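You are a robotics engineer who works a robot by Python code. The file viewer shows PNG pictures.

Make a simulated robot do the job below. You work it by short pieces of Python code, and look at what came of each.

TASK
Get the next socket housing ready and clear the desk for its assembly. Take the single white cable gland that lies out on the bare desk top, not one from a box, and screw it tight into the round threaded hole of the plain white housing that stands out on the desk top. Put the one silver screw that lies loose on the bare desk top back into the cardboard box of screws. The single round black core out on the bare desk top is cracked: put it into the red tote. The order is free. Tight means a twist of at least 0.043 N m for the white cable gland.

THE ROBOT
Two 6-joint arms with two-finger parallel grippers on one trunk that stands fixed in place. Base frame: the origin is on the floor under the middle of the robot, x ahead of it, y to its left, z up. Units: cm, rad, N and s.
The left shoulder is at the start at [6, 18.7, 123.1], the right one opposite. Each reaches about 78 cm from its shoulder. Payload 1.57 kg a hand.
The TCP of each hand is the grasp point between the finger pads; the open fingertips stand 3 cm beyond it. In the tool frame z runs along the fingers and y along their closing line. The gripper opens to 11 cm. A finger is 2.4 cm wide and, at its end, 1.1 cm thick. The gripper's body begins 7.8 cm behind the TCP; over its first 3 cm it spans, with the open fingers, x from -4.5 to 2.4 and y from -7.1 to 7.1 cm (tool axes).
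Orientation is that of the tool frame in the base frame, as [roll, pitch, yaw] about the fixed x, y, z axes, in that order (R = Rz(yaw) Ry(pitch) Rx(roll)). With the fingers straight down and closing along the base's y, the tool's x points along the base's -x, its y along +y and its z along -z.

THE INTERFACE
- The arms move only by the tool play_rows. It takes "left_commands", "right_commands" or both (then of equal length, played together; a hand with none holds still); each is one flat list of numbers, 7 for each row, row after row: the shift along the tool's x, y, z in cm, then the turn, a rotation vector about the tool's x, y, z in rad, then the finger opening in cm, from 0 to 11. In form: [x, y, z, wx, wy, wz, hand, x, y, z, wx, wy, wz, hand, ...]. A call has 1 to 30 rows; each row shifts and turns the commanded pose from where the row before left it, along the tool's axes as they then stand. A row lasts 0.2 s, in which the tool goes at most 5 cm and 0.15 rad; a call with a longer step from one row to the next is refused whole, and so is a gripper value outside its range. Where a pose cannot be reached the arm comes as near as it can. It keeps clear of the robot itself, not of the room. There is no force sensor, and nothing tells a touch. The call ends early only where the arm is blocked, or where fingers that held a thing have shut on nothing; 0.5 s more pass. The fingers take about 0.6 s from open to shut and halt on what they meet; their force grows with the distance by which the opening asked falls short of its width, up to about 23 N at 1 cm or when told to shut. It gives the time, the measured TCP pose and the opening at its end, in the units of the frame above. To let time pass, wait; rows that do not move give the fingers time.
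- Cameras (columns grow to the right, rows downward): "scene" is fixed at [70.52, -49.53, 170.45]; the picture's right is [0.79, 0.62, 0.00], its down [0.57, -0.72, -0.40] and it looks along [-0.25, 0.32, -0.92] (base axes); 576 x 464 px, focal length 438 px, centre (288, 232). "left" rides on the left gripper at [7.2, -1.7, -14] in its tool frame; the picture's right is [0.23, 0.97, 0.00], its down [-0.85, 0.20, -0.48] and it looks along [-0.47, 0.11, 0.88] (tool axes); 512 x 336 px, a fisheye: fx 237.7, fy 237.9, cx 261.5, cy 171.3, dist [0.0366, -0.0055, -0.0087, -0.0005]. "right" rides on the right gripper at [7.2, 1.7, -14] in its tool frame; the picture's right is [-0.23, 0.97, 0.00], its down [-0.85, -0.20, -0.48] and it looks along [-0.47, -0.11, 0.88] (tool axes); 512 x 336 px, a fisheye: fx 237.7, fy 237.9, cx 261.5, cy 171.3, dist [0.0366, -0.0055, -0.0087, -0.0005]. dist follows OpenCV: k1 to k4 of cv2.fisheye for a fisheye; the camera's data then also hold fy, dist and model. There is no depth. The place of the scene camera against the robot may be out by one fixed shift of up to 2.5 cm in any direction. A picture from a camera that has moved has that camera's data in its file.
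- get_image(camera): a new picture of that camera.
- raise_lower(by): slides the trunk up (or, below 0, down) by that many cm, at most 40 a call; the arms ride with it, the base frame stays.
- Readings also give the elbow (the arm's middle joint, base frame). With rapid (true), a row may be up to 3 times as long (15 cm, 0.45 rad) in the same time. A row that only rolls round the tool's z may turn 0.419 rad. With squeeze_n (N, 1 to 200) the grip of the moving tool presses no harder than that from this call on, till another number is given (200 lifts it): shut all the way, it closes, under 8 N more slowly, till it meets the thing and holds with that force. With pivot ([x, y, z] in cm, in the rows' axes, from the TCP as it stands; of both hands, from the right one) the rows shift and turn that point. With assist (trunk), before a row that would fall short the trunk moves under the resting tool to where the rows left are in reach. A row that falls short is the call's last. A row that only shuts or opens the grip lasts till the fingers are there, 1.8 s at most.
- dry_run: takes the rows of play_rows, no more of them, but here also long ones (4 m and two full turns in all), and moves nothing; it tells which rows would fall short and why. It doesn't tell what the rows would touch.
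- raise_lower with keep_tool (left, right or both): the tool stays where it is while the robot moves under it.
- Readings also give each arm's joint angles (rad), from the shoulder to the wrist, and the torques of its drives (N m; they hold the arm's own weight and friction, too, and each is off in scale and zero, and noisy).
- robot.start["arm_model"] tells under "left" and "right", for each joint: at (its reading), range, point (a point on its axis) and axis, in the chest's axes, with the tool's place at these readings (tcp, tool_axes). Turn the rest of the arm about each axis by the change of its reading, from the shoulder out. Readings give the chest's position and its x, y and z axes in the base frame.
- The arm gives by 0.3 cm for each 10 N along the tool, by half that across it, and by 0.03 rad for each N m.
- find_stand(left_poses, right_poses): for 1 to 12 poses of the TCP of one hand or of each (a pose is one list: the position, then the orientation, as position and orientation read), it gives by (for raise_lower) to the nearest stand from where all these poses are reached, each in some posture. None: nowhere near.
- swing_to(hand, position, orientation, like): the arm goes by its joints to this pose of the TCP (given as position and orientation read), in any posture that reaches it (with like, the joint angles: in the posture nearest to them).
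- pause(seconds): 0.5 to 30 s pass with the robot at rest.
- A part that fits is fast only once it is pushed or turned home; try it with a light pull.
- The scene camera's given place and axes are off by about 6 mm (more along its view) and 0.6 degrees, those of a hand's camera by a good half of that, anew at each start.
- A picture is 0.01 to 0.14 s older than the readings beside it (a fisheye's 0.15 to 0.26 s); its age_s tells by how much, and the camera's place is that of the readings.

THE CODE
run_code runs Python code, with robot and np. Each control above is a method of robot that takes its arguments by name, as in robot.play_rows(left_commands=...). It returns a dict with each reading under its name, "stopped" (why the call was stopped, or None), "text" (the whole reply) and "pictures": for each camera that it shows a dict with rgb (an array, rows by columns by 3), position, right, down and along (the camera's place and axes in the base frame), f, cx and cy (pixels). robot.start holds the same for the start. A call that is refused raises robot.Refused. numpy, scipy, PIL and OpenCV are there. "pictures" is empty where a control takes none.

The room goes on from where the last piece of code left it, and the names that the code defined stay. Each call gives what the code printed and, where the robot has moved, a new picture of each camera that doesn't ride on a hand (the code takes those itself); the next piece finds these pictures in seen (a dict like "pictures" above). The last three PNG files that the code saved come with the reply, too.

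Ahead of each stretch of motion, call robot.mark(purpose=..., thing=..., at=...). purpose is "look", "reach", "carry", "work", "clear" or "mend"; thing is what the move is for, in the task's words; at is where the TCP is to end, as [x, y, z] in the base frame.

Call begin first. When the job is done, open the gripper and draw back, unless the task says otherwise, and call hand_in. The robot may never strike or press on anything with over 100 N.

Request:
begin()

```text
The code runs in /workdir/runs/start0.
time: 0.0
left_position: [45.89, 5.29, 107.57]
left_orientation: [3.141, -0.002, -3.141]
left_finger_gap: 11.0
left_joint angles: [-0.325, 0.637, 0.0, 1.567, 0.0, 0.935, 0.325]
left_joint torques: [0.16, -12.03, -0.15, -4.16, 0.06, 0.06, -0.08]
left_elbow: [24.66, 12.21, 144.12]
right_position: [32.86, -38.63, 107.97]
right_orientation: [3.141, -0.001, 3.14]
right_finger_gap: 11.01
right_joint angles: [0.635, 0.375, 0.0, 2.012, 0.0, 0.754, -0.635]
right_joint torques: [0.53, -8.25, 0.36, -3.11, -0.03, -0.04, -0.06]
right_elbow: [16.88, -26.68, 148.4]
trunk travel left (down, up): [-75.9, 23.1]
chest position: [0.2, -0.08, 123.02]
chest axes: [[1.0, 0.0, -0.0012], [0.0, 1.0, 0.001], [0.0012, -0.001, 1.0]]
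at 0 s; pictures: scene
```

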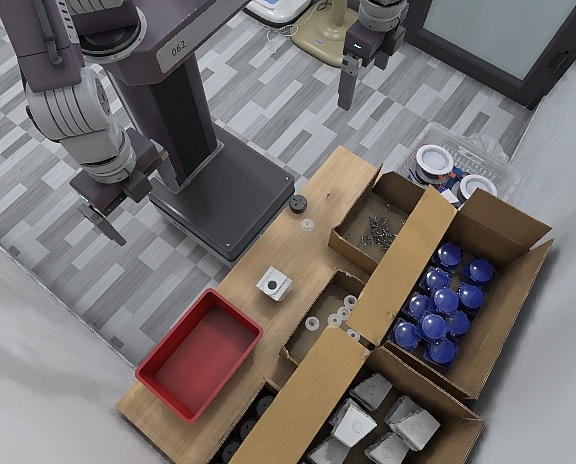

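```python
import numpy as np, cv2
from PIL import Image
print(robot.start.keys())
print(robot.start['arm_model'])
pics={}
for c in ['scene','left','right']:
    r=robot.get_image(camera=c)
    p=r['pictures'][c]
    pics[c]=p
    print(c,{k:v for k,v in p.items() if k!='rgb'})
    im=Image.fromarray(p['rgb']); im=im.resize((im.width*2,im.height*2),Image.LANCZOS); im.save(f'{c}.png')
print(r['text'])
```

```text
dict_keys(['stopped', 'text', 'time', 'left_position', 'left_orientation', 'left_finger_gap', 'left_joint angles', 'left_joint torques', 'left_elbow', 'right_position', 'right_orientation', 'right_finger_gap', 'right_joint angles', 'right_joint torques', 'right_elbow', 'trunk travel left (down, up)', 'chest position', 'chest axes', 'pictures', 'arm_model'])
{'left': {'at': [-0.32515, 0.63774, 0.0, 1.56765, 0.0, 0.93585, 0.32515], 'range': [[-2.25147, 2.25147], [-0.31416, 2.70526], [0.0, 0.0], [0.03491, 2.56563], [-2.86234, 2.86234], [-0.95993, 2.00713], [-3.00197, 3.00197]], 'point': [[5.87, 18.84, -9.98], [5.86, 18.85, 0.02], [10.68, 17.23, 6.92], [24.49, 12.58, 21.02], [32.51, 9.88, 18.95], [45.56, 5.47, 8.84], [45.57, 5.47, 1.84]], 'axis': [[-0.0012, 0.001, 1.0], [0.3195, 0.9476, -0.0005], [0.0, 0.0, 0.0], [0.3195, 0.9476, -0.0005], [-0.7638, 0.2579, 0.5917], [0.3195, 0.9476, -0.0005], [-0.0015, 0.001, 1.0]], 'slides': [False, False, False, False, False, False, False], 'tcp': [45.59, 5.45, -15.46], 'tool_axes': [[-1.0, 0.0001, -0.0015], [0.0001, 1.0, -0.001], [0.0015, -0.001, -1.0]]}, 'right': {'at': [0.636, 0.37594, 0.0, 2.01202, 0.0, 0.75363, -0.63617], 'range': [[-2.25147, 2.25147], [-0.31416, 2.70526], [0.0, 0.0], [0.03491, 2.56563], [-2.86234, 2.86234], [-0.95993, 2.00713], [-3.00197, 3.00197]], 'point': [[5.87, -18.63, -9.94], [5.86, -18.62, 0.06], [8.38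, -20.48, 8.04], [16.76, -26.67, 25.43], [23.15, -31.39, 21.86], [32.58, -38.35, 9.42], [32.58, -38.35, 2.42]], 'axis': [[0.0012, -0.001, -1.0], [0.594, 0.8045, -0.0001], [0.0, 0.0, 0.0], [0.594, 0.8045, -0.0001], [0.5514, -0.4072, -0.7281], [0.594, 0.8045, -0.0001], [0.0013, -0.001, -1.0]], 'slides': [False, False, False, False, False, False, False], 'tcp': [32.61, -38.37, -14.88], 'tool_axes': [[-1.0, -0.0001, -0.0013], [-0.0001, 1.0, -0.001], [0.0013, -0.001, -1.0]]}}
scene {'position': array([ 70.52, -49.53, 170.45]), 'right': array([0.7869, 0.6171, 0.    ]), 'down': array([ 0.5652, -0.7207, -0.4014]), 'along': array([-0.2477,  0.3159, -0.9159]), 'f': 438.1, 'cx': 288.0, 'cy': 232.0, 'age_s': 0.025}
left {'position': array([ 38.75,   3.61, 121.62]), 'right': array([-2.271e-01,  9.739e-01, -7.000e-04]), 'down': array([0.8554, 0.1998, 0.4778]), 'along': array([ 0.4654,  0.108 , -0.8785]), 'f': 237.7, 'cx': 261.5, 'cy': 171.3, 'fy': 237.9, 'dist': array([ 0.0366, -0.0055, -0.0087, -0.0005]), 'model': 'fisheye', 'age_s': 0.252}
right {'position': array([ 25.8 , -36.77, 122.08]), 'right': array([2.294e-01, 9.734e-01, 9.000e-04]), 'down': array([ 0.8552, -0.202 ,  0.4773]), 'along': array([ 0.4648, -0.1088, -0.8788]), 'f': 237.7, 'cx': 261.5, 'cy': 171.3, 'fy': 237.9, 'dist': array([ 0.0366, -0.0055, -0.0087, -0.0005]), 'model': 'fisheye', 'age_s': 0.187}
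taken
at 0 s; pictures: scene.png, left.png, right.png
```

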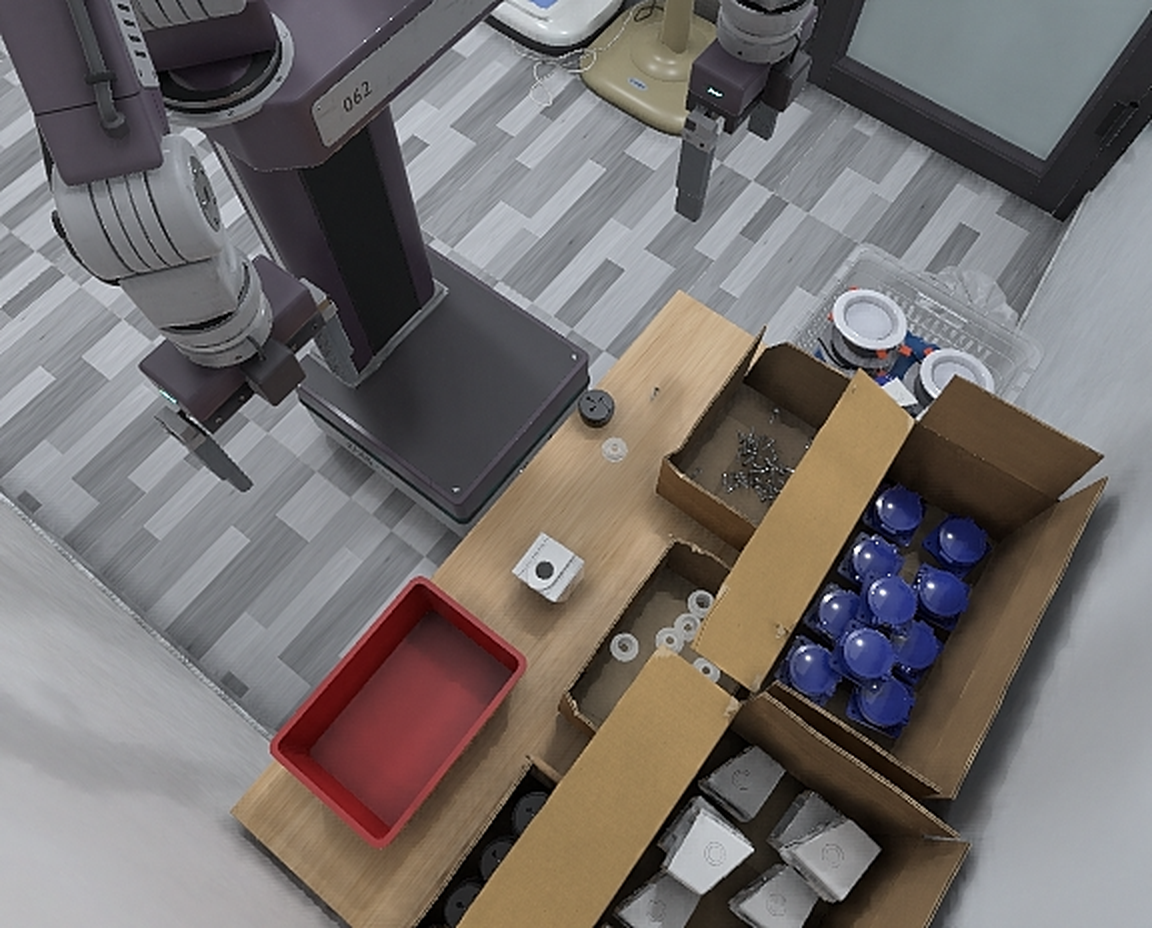

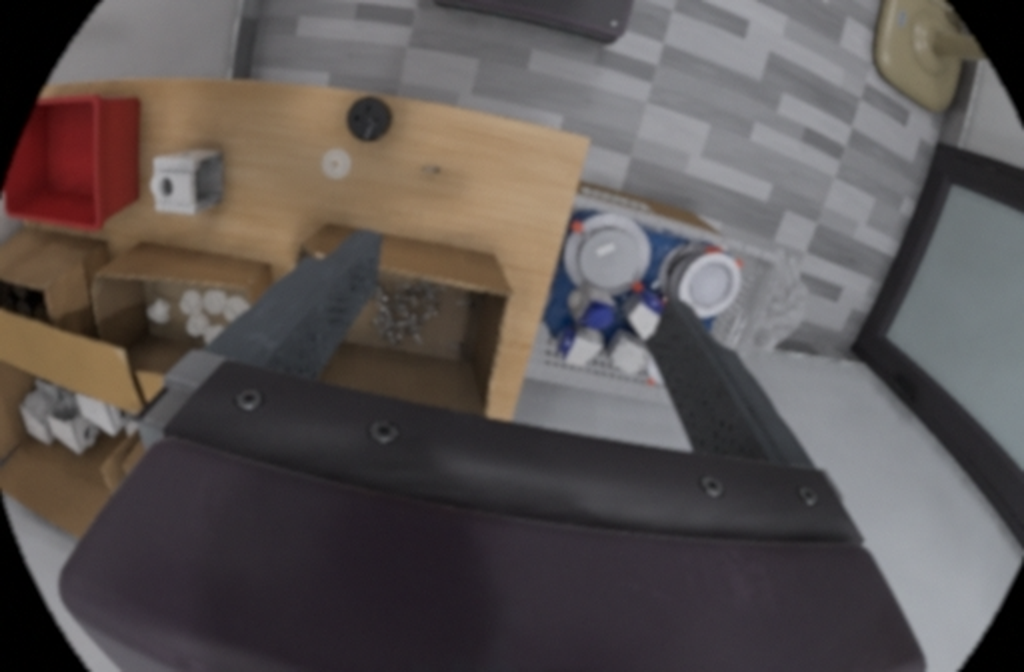

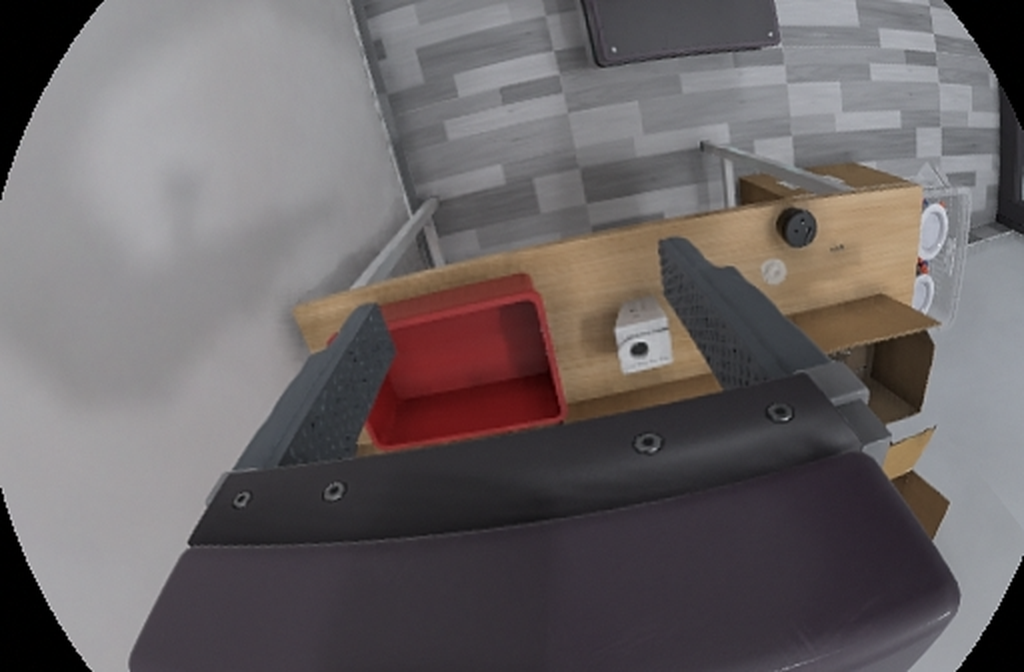

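```python
from scipy.spatial.transform import Rotation as Rot
from PIL import ImageDraw
def ray(p,u,v):
    if p.get('model')=='fisheye':
        K=np.array([[p['f'],0,p['cx']],[0,p['fy'],p['cy']],[0,0,1]])
        xd=(u-p['cx'])/p['f']; yd=(v-p['cy'])/p['fy']; td=np.hypot(xd,yd); k=p['dist']; t=td
        for i in range(30):
            t=t-(t*(1+k[0]*t**2+k[1]*t**4+k[2]*t**6+k[3]*t**8)-td)/(1+3*k[0]*t**2+5*k[1]*t**4+7*k[2]*t**6+9*k[3]*t**8)
        d=np.array([xd/td*np.sin(t),yd/td*np.sin(t),np.cos(t)]) if td>1e-9 else np.array([0,0,1.])
    else:
        d=np.array([(u-p['cx'])/p['f'],(v-p['cy'])/p['f'],1.])
    w=d[0]*np.array(p['right'])+d[1]*np.array(p['down'])+d[2]*np.array(p['along'])
    return np.array(p['position'],float),w/np.linalg.norm(w)
def proj(p,X):
    d=np.array(X,float)-p['position']; x=d@p['right']; y=d@p['down']; z=d@p['along']
    if p.get('model')=='fisheye':
        r=np.hypot(x,y); t=np.arctan2(r,z); k=p['dist']; td=t*(1+k[0]*t**2+k[1]*t**4+k[2]*t**6+k[3]*t**8)
        return np.array([p['cx']+p['f']*td*x/r,p['cy']+p['fy']*td*y/r]).T
    return np.array([p['cx']+p['f']*x/z,p['cy']+p['f']*y/z]).T
def onz(p,u,v,z):
    o,d=ray(p,u,v); return o+d*(z-o[2])/d[2]
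def tri(obs):
    A=np.zeros((3,3));b=np.zeros(3);rs=[]
    for p,u,v in obs:
        o,d=ray(p,u,v); M=np.eye(3)-np.outer(d,d); A+=M;b+=M@o; rs.append((o,M))
    X=np.linalg.solve(A,b)
    return X,[round(float(np.linalg.norm(M@(X-o))),2) for o,M in rs]
def crop(p,u0,v0,u1,v1,s,name=None,step=10,marks=None,gain=1.0):
    a=p['rgb'][v0:v1,u0:u1]
    a=np.clip(a.astype(float)*gain,0,255).astype(np.uint8)
    im=Image.fromarray(a).resize(((u1-u0)*s,(v1-v0)*s),Image.BICUBIC)
    d=ImageDraw.Draw(im)
    for u in range((u0//step+1)*step,u1,step):
        x=(u-u0+.5)*s; d.line([x,0,x,8],fill=(255,255,0)); d.text((x-8,9),str(u),fill=(255,255,0))
    for v in range((v0//step+1)*step,v1,step):
        y=(v-v0+.5)*s; d.line([0,y,8,y],fill=(255,255,0)); d.text((10,y-5),str(v),fill=(255,255,0))
    for u in range((u0//step+1)*step,u1,step):
        for v in range((v0//step+1)*step,v1,step):
            x=(u-u0+.5)*s;y=(v-v0+.5)*s; d.point([x,y],fill=(0,255,255))
    if marks is not None:
        for m in marks:
            x=(m[0]-u0+.5)*s;y=(m[1]-v0+.5)*s; d.ellipse([x-1.5,y-1.5,x+1.5,y+1.5],fill=(255,0,0))
    if name: im.save(name)
    return im
P0=dict(pics)
crop(P0['scene'],240,170,360,320,8,'a.png')
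crop(P0['left'],60,30,240,130,7,'b.png')
crop(P0['right'],290,90,440,200,8,'c.png')
```

```text
at 0 s; pictures: a.png, b.png, c.png
```

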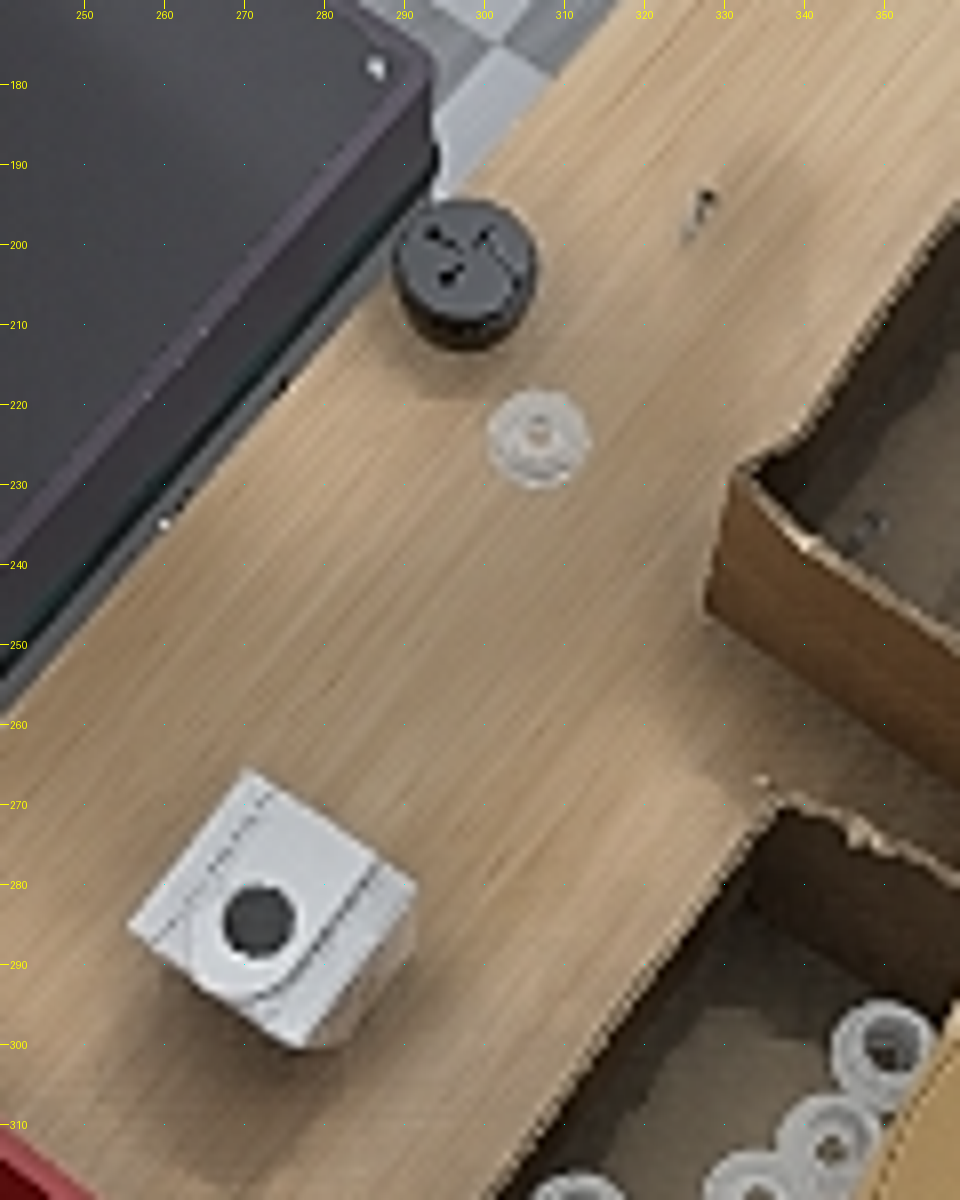

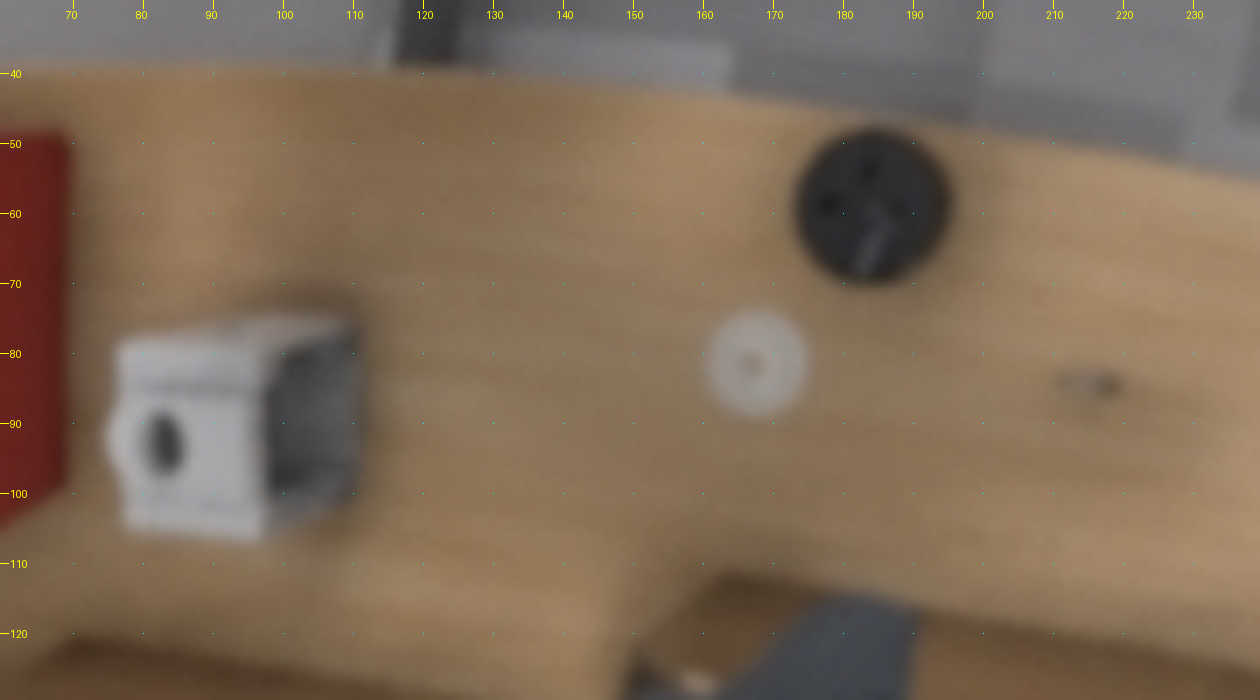

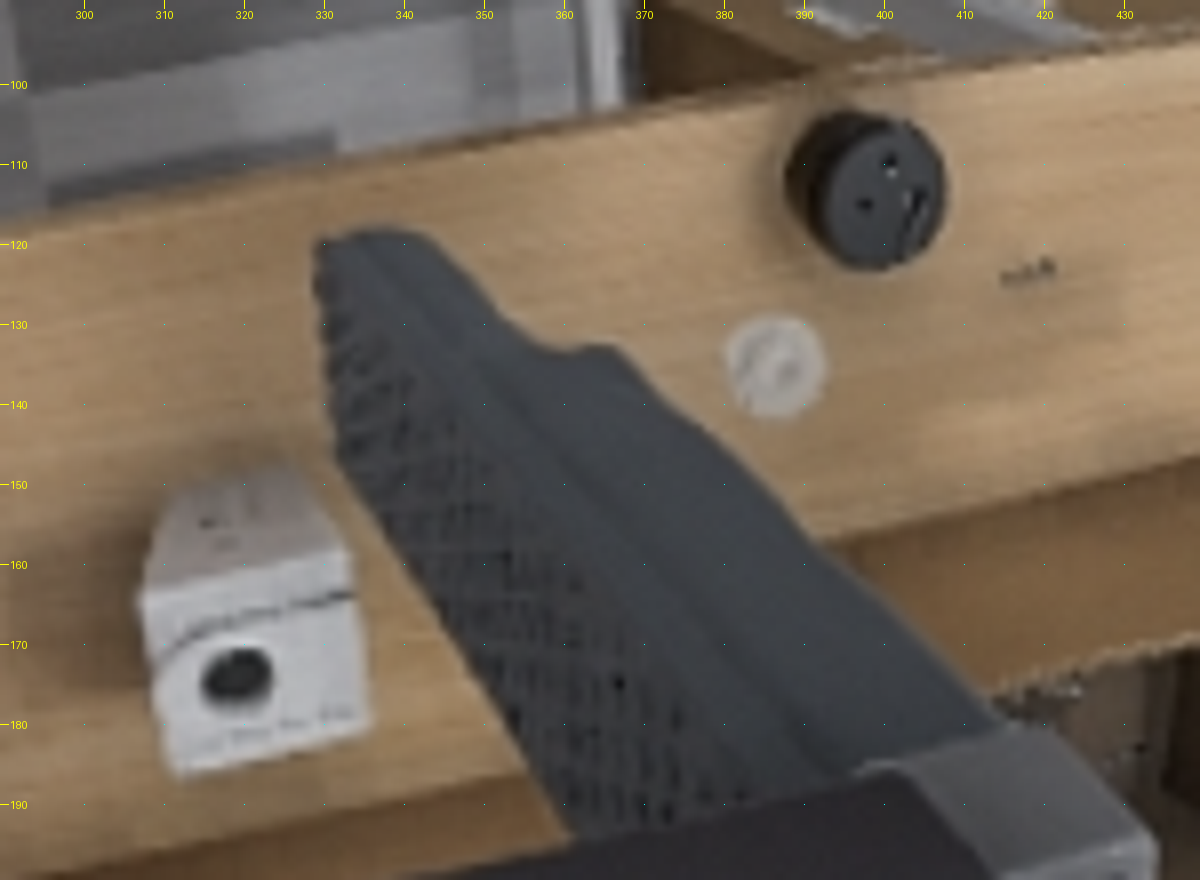

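```python
np.set_printoptions(precision=2,suppress=True)
S,L,R_=P0['scene'],P0['left'],P0['right']
F={'hole':[(271.8,284.6),(83.2,93),(319.1,174)],
'coretop':[(297.6,202),(183.3,59),(399.8,114)],
'gland':[(306.8,224),(167.5,81.3),(386.3,135.2)],
'screwhead':[(328,194.3),(217.8,84.5),(420.3,122.7)],
'screwtip':[(325.3,199.7),(211,84.5),(414.7,124.3)],
'deskcorner':[(340.2,145),(294.5,69.5),(460.5,92.5)],
'h1':[(270.3,265.5),(96.5,79.5),(333,158)],
'h2':[(291.5,279.7),(97,106.3),(336,180.5)],
'h3':[(276.8,300.3),(77,104.5),(311.5,186.5)],
'h4':[(255.5,285.2),(76.5,78.5),(307,164)],
}
for k,(s,l,r) in F.items():
    print(k,'all',*tri([(S,*s),(L,*l),(R_,*r)]),'LR',*tri([(L,*l),(R_,*r)]))
    X=tri([(L,*l),(R_,*r)])[0]; print('    scene at z',onz(S,*s,X[2])-X)
crop(S,290,280,370,350,12,'a.png')
crop(S,280,185,340,240,18,'b.png')
crop(S,245,255,305,315,16,'c.png')
```

```text
hole all [ 51.04 -30.51  80.76] [0.19, 0.05, 0.17] LR [ 51.07 -30.65  80.62] [0.04, 0.04]
    scene at z [-0.01  0.37  0.  ]
coretop all [ 42.6  -10.26  77.54] [0.36, 0.09, 0.39] LR [ 42.77 -10.37  77.04] [0.1, 0.1]
    scene at z [-0.55  0.66  0.  ]
gland all [ 47.46 -13.14  76.45] [0.38, 0.04, 0.4] LR [ 47.63 -13.32  75.95] [0.05, 0.05]
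    scene at z [-0.44  0.77  0.  ]
screwhead all [46.5  -3.19 75.49] [0.42, 0.1, 0.4] LR [46.68 -3.3  74.95] [0.02, 0.02]
    scene at z [-0.49  0.82  0.  ]
screwtip all [46.8  -4.6  75.12] [0.4, 0.12, 0.39] LR [47.   -4.69 74.56] [0.02, 0.02]
    scene at z [-0.54  0.78  0.  ]
deskcorner all [40.48 10.5  75.11] [0.62, 0.08, 0.55] LR [40.65 10.52 74.37] [0.1, 0.1]
    scene at z [-0.72  1.14  0.  ]
h1 all [ 48.09 -27.25  80.5 ] [0.13, 0.05, 0.16] LR [ 48.15 -27.36  80.35] [0.06, 0.06]
    scene at z [-0.12  0.28  0.  ]
h2 all [ 53.6  -27.02  80.46] [0.22, 0.05, 0.18] LR [ 53.63 -27.17  80.32] [0.01, 0.01]
    scene at z [-0.01  0.4   0.  ]
h3 all [ 53.84 -32.47  80.54] [0.26, 0.15, 0.15] LR [ 53.73 -32.58  80.57] [0.05, 0.05]
    scene at z [0.28 0.29 0.  ]
h4 all [ 48.29 -32.66  80.51] [0.18, 0.08, 0.12] LR [ 48.26 -32.76  80.47] [0.02, 0.02]
    scene at z [0.12 0.27 0.  ]
at 0 s; pictures: a.png, b.png, c.png
```

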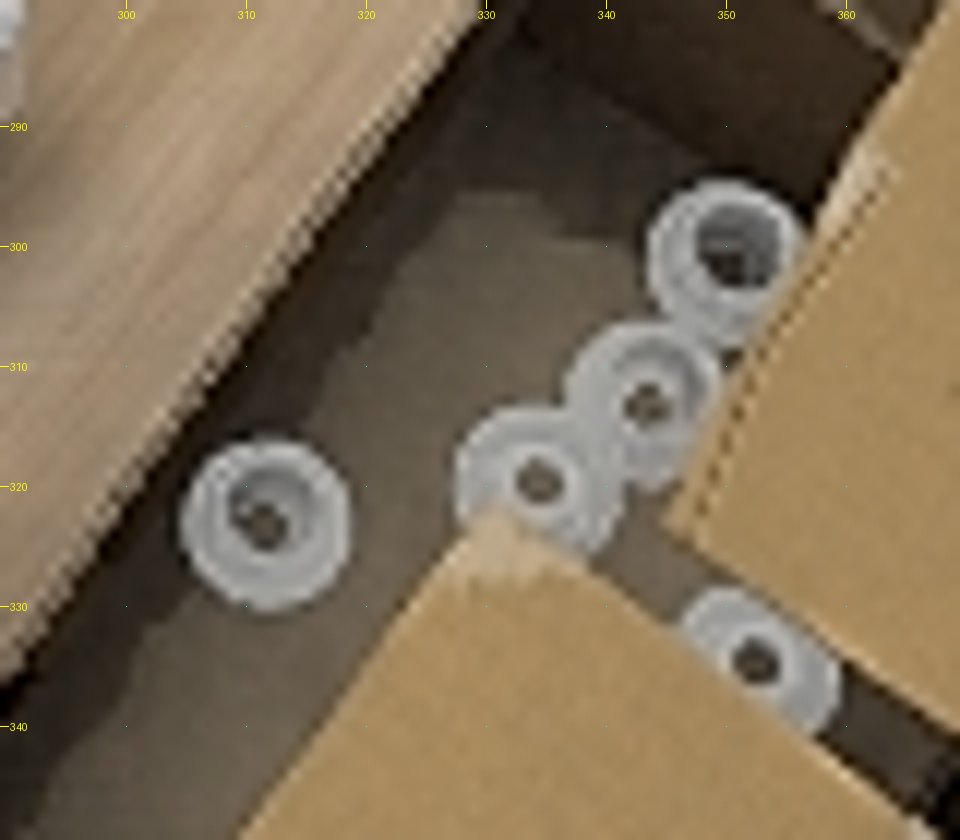

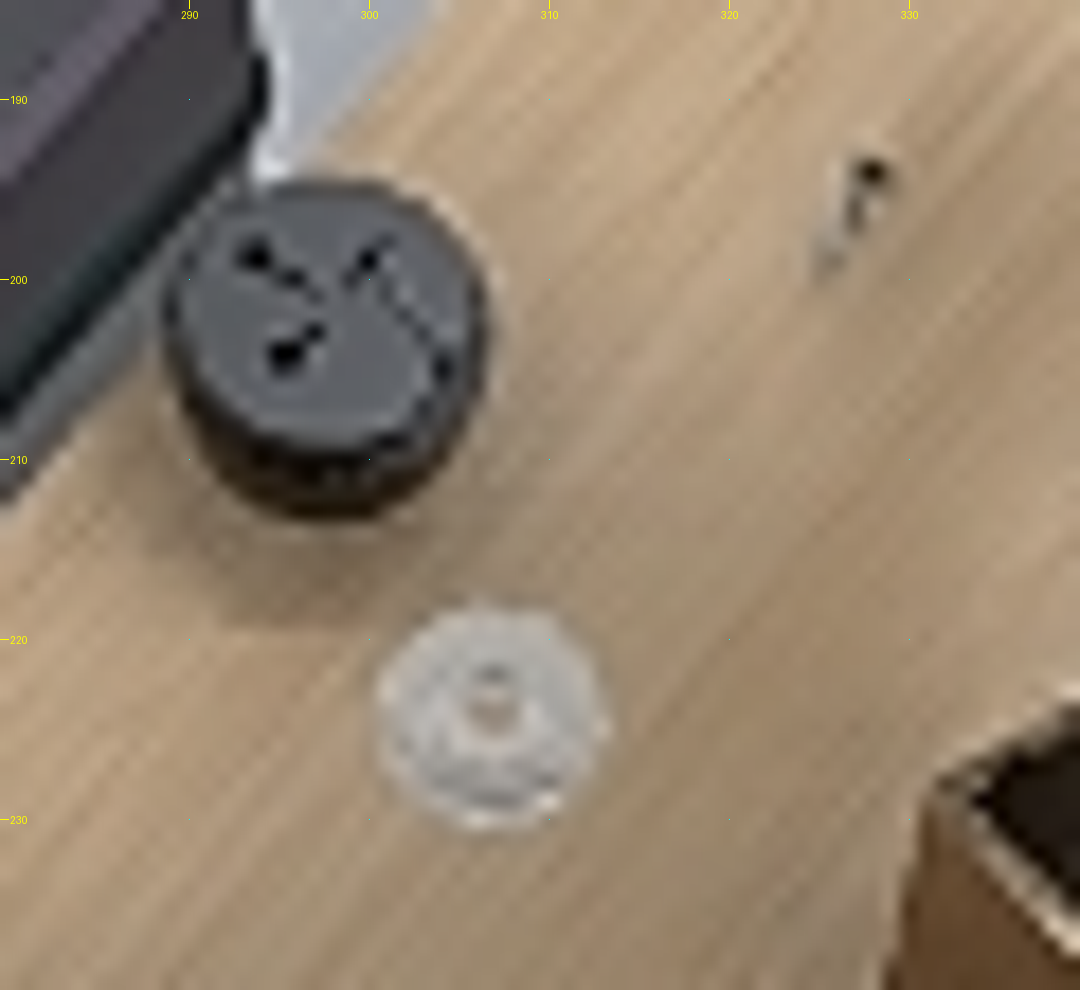

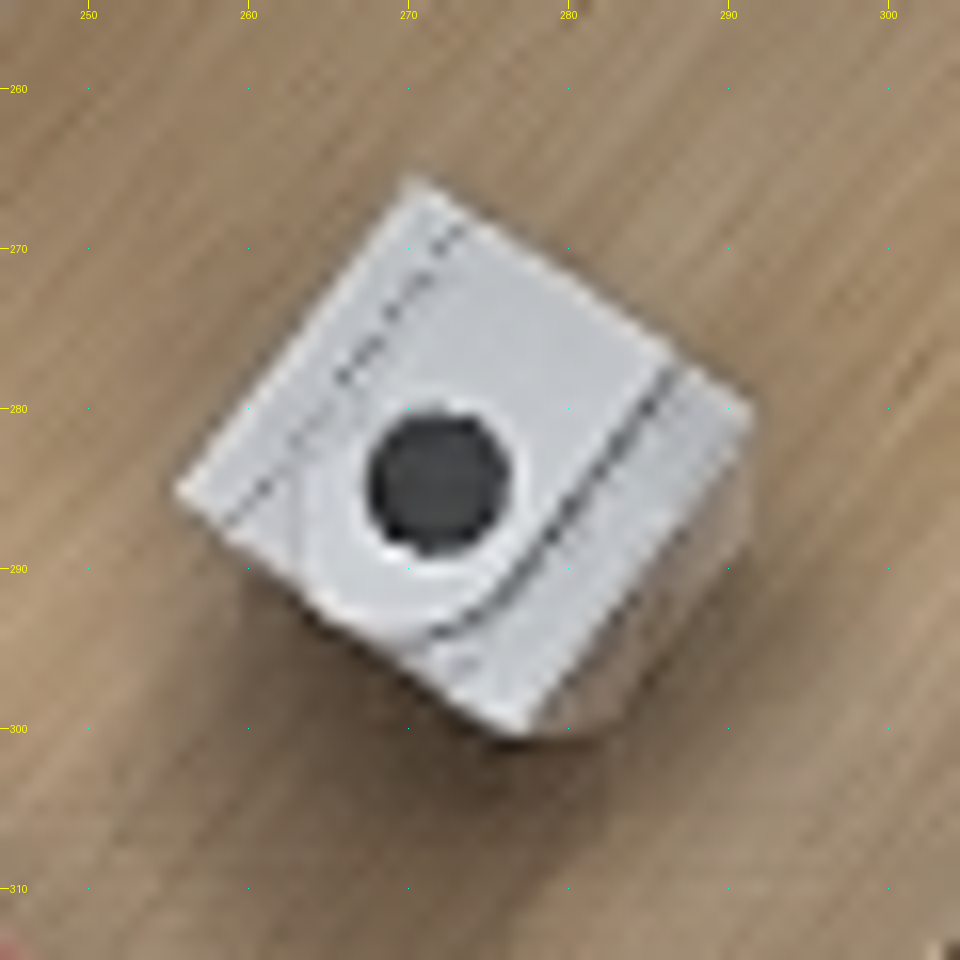

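```python
crop(S,120,270,300,430,6,'a.png')
crop(S,270,150,470,380,5,'b.png')
crop(L,0,30,280,230,4,'c.png',step=20,gain=1.4)
```

```text
at 0 s; pictures: a.png, b.png, c.png
```

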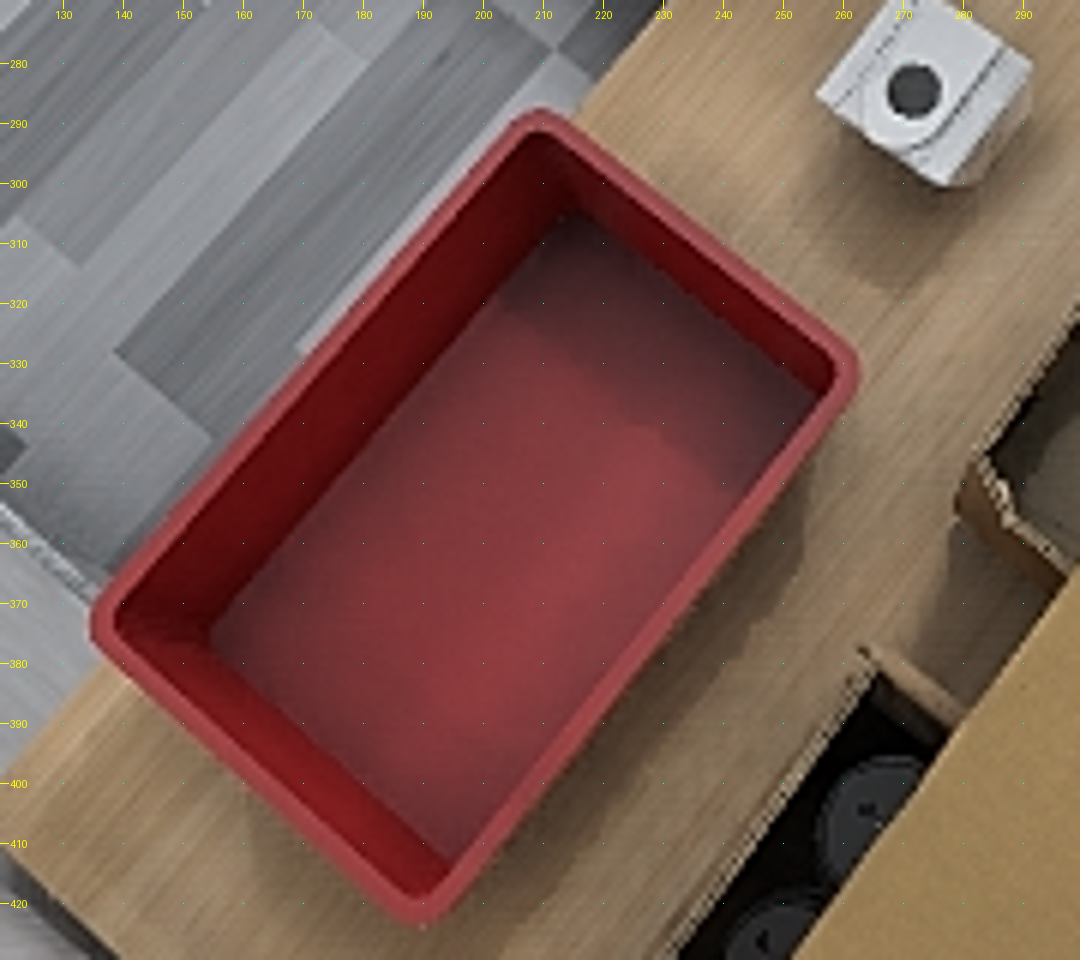

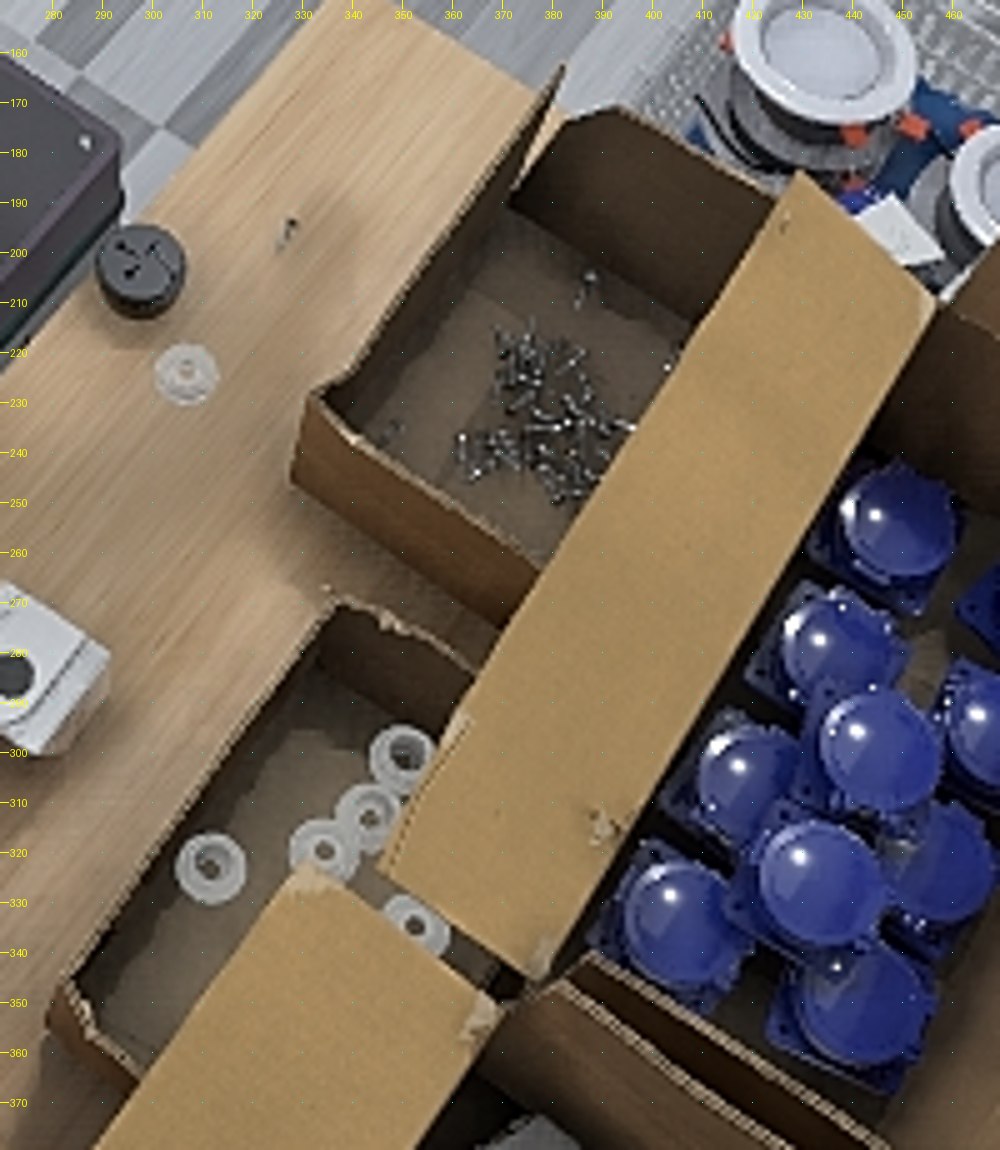

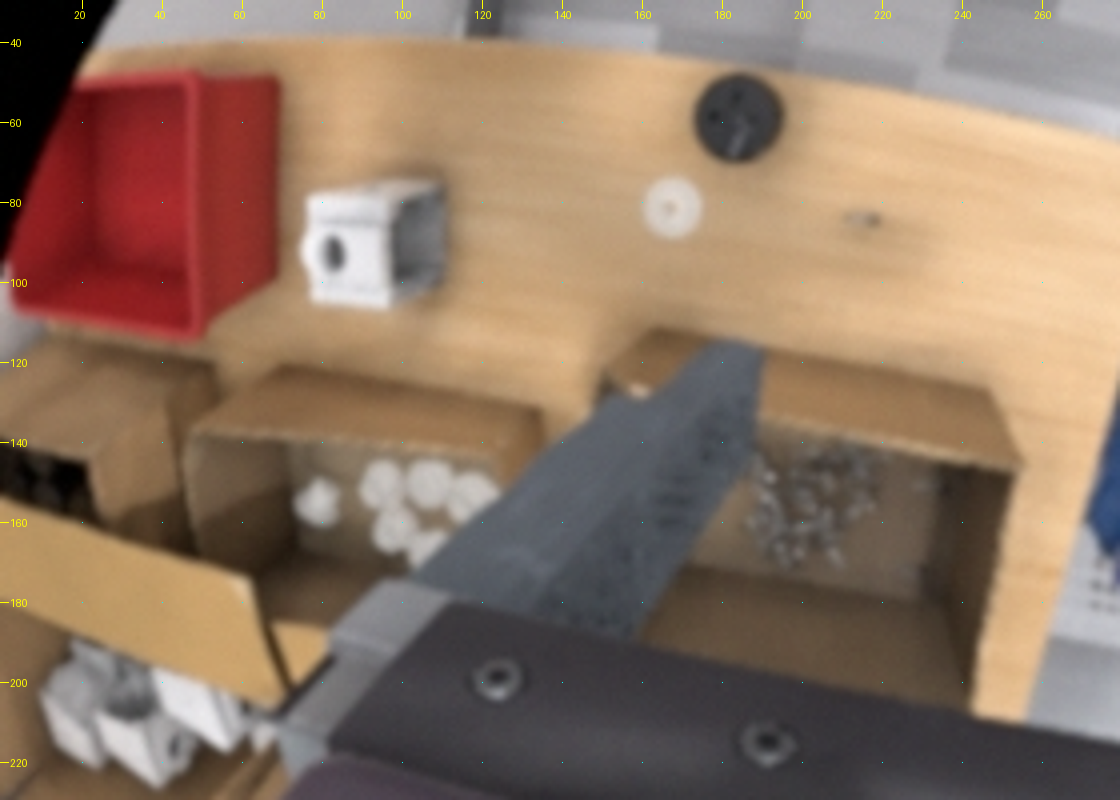

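```python
crop(R_,140,100,490,260,4,'a.png',step=20,gain=1.3)
crop(S,40,90,190,260,6,'b.png',gain=1.4)
crop(S,320,0,420,120,8,'c.png',gain=1.4)
```

```text
at 0 s; pictures: a.png, b.png, c.png
```

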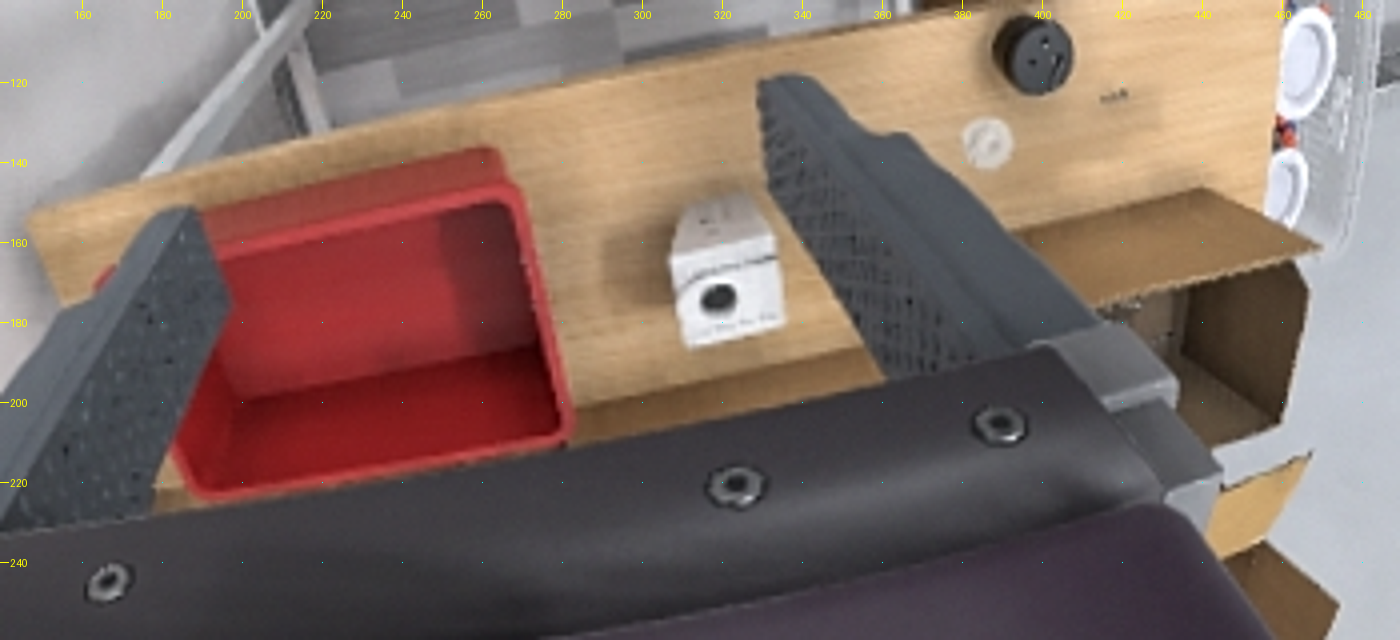

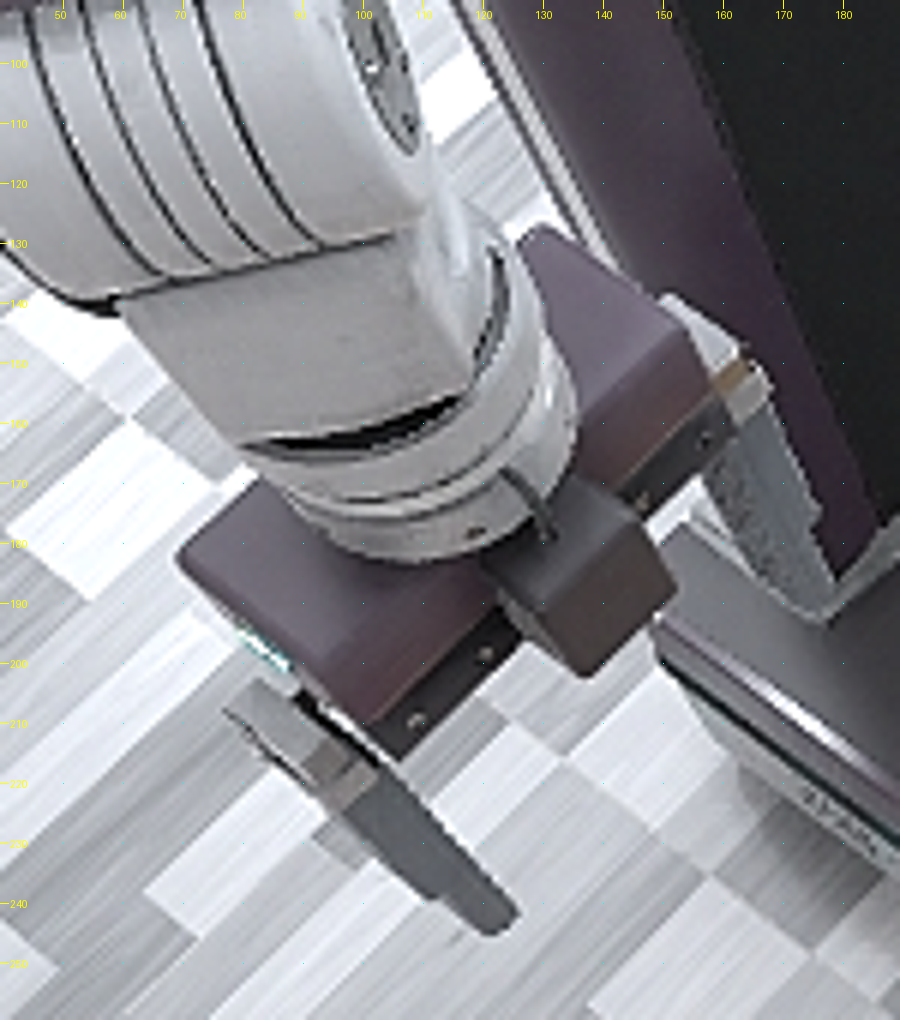

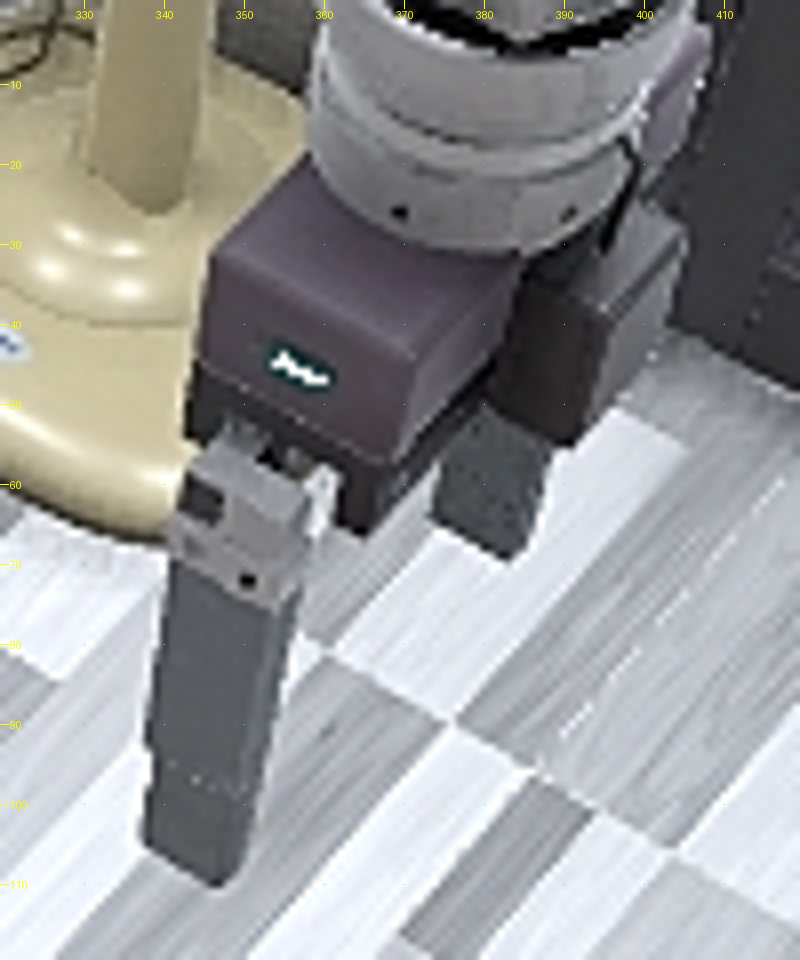

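```python
G={'tote NL':[(S,209.5,289),(L,48,48),(R_,267,146.5)],
'tote FL':[(S,261,331),(L,49.5,113),(R_,281.5,208)],
'tote FR':[(S,190,422),(R_,190,223),(L,3,105)],
'screwbox far-left top front':[(S,382.3,162.5),(L,255,146),(R_,470,161)],
'screwbox right top front':[(S,332,228),(L,151,122.5)],
'glandbox right front':[(S,282.5,346),(L,47,138)],
'flap2 corner':[(S,330,322.5),(L,61.5,173.5)],
'flap1 corner':[(S,345.5,323.5),(L,67.5,185)],
'flap1 left corner':[(S,429.5,184),(R_,467.5,212.5)],
'screwbox left wall':[(S,393,171),(R_,466.5,173)],
}
for k,o in G.items(): print(k,*tri(o))
print('tote NR',onz(S,136,373,82.5))
print('screwbox bottoms',onz(S,327.7,245.5,74.4),onz(L,163,111.5,74.4),onz(L,246,127,74.4),onz(R_,440,146.5,74.4),onz(L,232,179,74.7))
print('pile',onz(S,378,232,75),onz(L,201,155,75))
print('glandbox',onz(S,337,270,81),onz(L,135,132,74.4),onz(L,70,121,74.4))
# gripper outline overlay
def Rm(o): return Rot.from_euler('xyz',o).as_matrix()
st=robot.start
pR=np.array(st['right_position']);RR=Rm(st['right_orientation'])
pL=np.array(st['left_position']);RL=Rm(st['left_orientation'])
# triangulate the dark block in the tool frame from both grippers
def intool(p,pos,R):
    q=dict(p); q['position']=R.T@(p['position']-pos)
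    for k in ['right','down','along']: q[k]=R.T@p[k]
    return q
SR=intool(S,pR,RR);SL=intool(S,pL,RL)
print('blk',tri([(SR,136.7,202.3),(SL,391,55.3)]),tri([(SR,129,190),(SL,394.5,39)]),tri([(SR,145.5,175),(SL,405,29.5)]))
print('body',tri([(SR,69,182),(SL,346,32)]),tri([(SR,106,216),(SL,365,66.5)]),tri([(SR,89,201),(SL,371,43.5)]))
print('tip',tri([(SR,122,245.3),(SL,347,110.3)]))
for sgn in (-1,1):
  for x in (-1.2,1.2):
    print(sgn,x,proj(R_,pR+RR@[x,sgn*5.5,3]),proj(L,pL+RL@[x,sgn*5.5,3]),proj(S,pR+RR@[x,sgn*5.5,3]))
```

```text
tote NL [ 41.83 -39.5   82.95] [0.21, 0.22, 0.02]
tote FL [ 55.83 -39.55  82.88] [0.04, 0.08, 0.06]
tote FR [ 55.79 -60.41  82.83] [0.38, 0.19, 0.43]
screwbox far-left top front [53.79  6.14 85.09] [0.61, 0.19, 0.46]
screwbox right top front [ 53.9  -12.92  83.48] [0.06, 0.06]
glandbox right front [ 61.1  -39.45  84.6 ] [0.14, 0.14]
flap2 corner [ 65.78 -31.31  89.26] [0.28, 0.28]
flap1 corner [ 68.09 -29.83  89.57] [0.37, 0.37]
flap1 left corner [65.54  5.25 89.26] [0.48, 0.48]
screwbox left wall [57.04  6.04 84.85] [0.52, 0.52]
tote NR [ 42.01 -60.48  82.5 ]
screwbox bottoms [ 54.07 -13.35  74.4 ] [ 54.46 -14.22  74.4 ] [54.31  3.91 74.4 ] [54.55  4.22 74.4 ] [67.11  3.23 74.7 ]
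pile [61.55 -3.4  75.  ] [62.5  -4.53 75.  ]
glandbox [ 60.11 -19.2   81.  ] [ 60.41 -20.88  74.4 ] [ 60.7  -40.93  74.4 ]
blk (array([-4.24, -1.8 , -9.57]), [0.18, 0.18]) (array([ -4.02,  -1.66, -12.59]), [0.19, 0.19]) (array([ -4.1 ,   1.25, -12.48]), [0.11, 0.11])
body (array([  2.4 ,  -5.79, -13.32]), [0.15, 0.15]) (array([-2.  , -5.72, -8.86]), [0.21, 0.21]) (array([ -2.29,  -6.12, -14.07]), [0.14, 0.14])
tip (array([-0.76, -6.67,  1.92]), [0.2, 0.2])
-1 -1.2 [198.94 175.7 ] [191.43 149.  ] [130.85 243.03]
-1 1.2 [189.01 150.41] [194.73 120.66] [120.57 234.58]
1 -1.2 [329.37 148.36] [322.22 176.23] [178.36 195.74]
1 1.2 [325.88 119.99] [332.1  150.87] [168.18 188.05]
at 0 s; pictures: none, as the robot has not moved
```

```python
from scipy.optimize import least_squares
from scipy.spatial.transform import Slerp
AM=robot.start['arm_model']
def fk(hand,q,chest):
    m=AM[hand]; R=np.eye(3); t=np.zeros(3); pts=[]
    for i in range(7):
        a=np.array(m['axis'][i]); p=np.array(m['point'][i]); pts.append(R@p+t+chest)
        if np.linalg.norm(a)<.5: continue
        Ri=Rot.from_rotvec(a/np.linalg.norm(a)*(q[i]-m['at'][i])).as_matrix()
        t=t+R@(p-Ri@p); R=R@Ri
    return R@np.array(m['tcp'])+t+chest, R@np.array(m['tool_axes']).T, pts
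def ik(hand,p,R,cz,q0=None):
    m=AM[hand]; idx=[0,1,3,4,5,6]; ch=np.array([.25,-.15,cz])
    q0=np.array(m['at'] if q0 is None else q0,float)
    lo=np.array([m['range'][i][0] for i in idx]);hi=np.array([m['range'][i][1] for i in idx])
    def f(x):
        q=q0.copy();q[idx]=x; a,B,_=fk(hand,q,ch)
        return np.r_[a-p,30*Rot.from_matrix(B@R.T).as_rotvec()]
    s=least_squares(f,np.clip(q0[idx],lo+1e-4,hi-1e-4),bounds=(lo,hi)); q=q0.copy();q[idx]=s.x
    return q,np.linalg.norm(s.fun)
RD=np.diag([-1.,1,-1])
def Rz(a): return Rot.from_euler('z',a,degrees=True).as_matrix()
def Ry(a): return Rot.from_euler('y',a,degrees=True).as_matrix()
def Rx(a): return Rot.from_euler('x',a,degrees=True).as_matrix()
def down(yaw=0,tilt=0): return Rz(yaw)@Ry(-tilt)@RD   # tilt>0: fingers lean toward heading 'yaw'
def eul(R): return Rot.from_matrix(R).as_euler('xyz')
for cz in (105,101,98):
    print('cz',cz)
    for n,h,p,R in [('screw','left',[46.8,-4,77.5],down(-77)),('box','left',[60,-4,82],Rz(-20)@Ry(-15)@Rz(20)@down(-30)),
      ('hold','left',[50.9,-28.3,78.3],down(-89,55)),('hold40','left',[50.9,-28.3,78.3],down(-89,50)),
      ('core','right',[42.7,-10.4,78],down(0)),('tote hi','right',[48,-46,89],down(0)),('tote lo','right',[48.5,-48,78.5],down(0)),
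      ('gland','right',[47.6,-13.3,78],down(0)),('hole','right',[51,-30.6,88],down(0))]:
        print(n,*ik(h,np.array(p),R,cz))
r=robot.find_stand(left_poses=[[50.9,-28.3,78.3,*eul(down(-89,55))],[46.8,-4,77.5,*eul(down(-77))]],right_poses=[[51,-30.6,88,*eul(down(0))],[48,-46,89,*eul(down(0))]])
print(r['text'])
```

```text
cz 105
screw [-0.51  1.03  0.    1.31 -0.    0.8  -0.83] 2.4331433682937983e-14
box [-0.4   1.2   0.    0.78 -0.02  0.9  -0.11] 5.4942550470662776e-14
hold [-0.55  1.57  0.    0.52  1.19  0.84 -1.76] 2.791969272198103e-14
hold40 [-0.57  1.58  0.    0.42  1.    0.86 -1.57] 2.344870440003622e-14
core [-0.23  0.79  0.    1.86  0.    0.5   0.22] 2.5343475475316634e-12
tote hi [ 0.58  0.96  0.    0.97  0.    1.22 -0.58] 1.5324797777970825e-14
tote lo [ 0.6   1.21  0.    0.87  0.    1.06 -0.6 ] 1.1480088387686812e-11
gland [-0.13  0.89  0.    1.62  0.    0.64  0.13] 3.5553006404882985e-14
hole [ 0.26  0.82  0.    1.29  0.    1.04 -0.26] 2.0666512346315023e-14
cz 101
screw [-0.51  0.94  0.    1.32 -0.    0.88 -0.83] 1.1969075880506049e-14
box [-0.4   1.13  0.    0.76 -0.02  0.99 -0.11] 7.191642499043016e-13
hold [-0.55  1.42  0.    0.69  1.2   0.84 -1.78] 9.990467021163171e-11
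hold40 [-0.57  1.42  0.    0.61  1.02  0.84 -1.6 ] 2.330499963770636e-11
core [-0.22  0.68  0.    1.86  0.    0.6   0.22] 2.015094591391119e-13
tote hi [ 0.58  0.92  0.    0.88  0.    1.34 -0.58] 2.1472167953605772e-13
tote lo [ 0.6   1.13  0.    0.87  0.    1.14 -0.6 ] 4.086098594253476e-12
gland [-0.13  0.79  0.    1.62  0.    0.73  0.13] 3.794183584780287e-14
hole [ 0.26  0.76  0.    1.23  0.    1.15 -0.26] 4.531199847861504e-14
cz 98
screw [-0.51  0.88  0.    1.31 -0.    0.95 -0.83] 2.0986874973620313e-14
box [-0.4   1.1   0.    0.7  -0.02  1.08 -0.11] 1.6555601395795907e-10
hold [-0.55  1.33  0.    0.76  1.18  0.84 -1.75] 2.2236406219197632e-14
hold40 [-0.57  1.34  0.    0.67  1.01  0.86 -1.57] 3.5377088793856e-14
core [-0.22  0.61  0.    1.85  0.    0.69  0.22] 5.853656635274634e-14
tote hi [ 0.58  0.91  0.    0.78  0.    1.45 -0.58] 2.6745118026464773e-14
tote lo [ 0.6   1.08  0.    0.85  0.    1.21 -0.6 ] 1.527485488201375e-11
gland [-0.13  0.72  0.    1.61  0.    0.81  0.13] 7.636387372608353e-15
hole [ 0.26  0.73  0.    1.16  0.    1.25 -0.26] 1.5576406568263221e-12
by: None
at 0 s; pictures: scene
```

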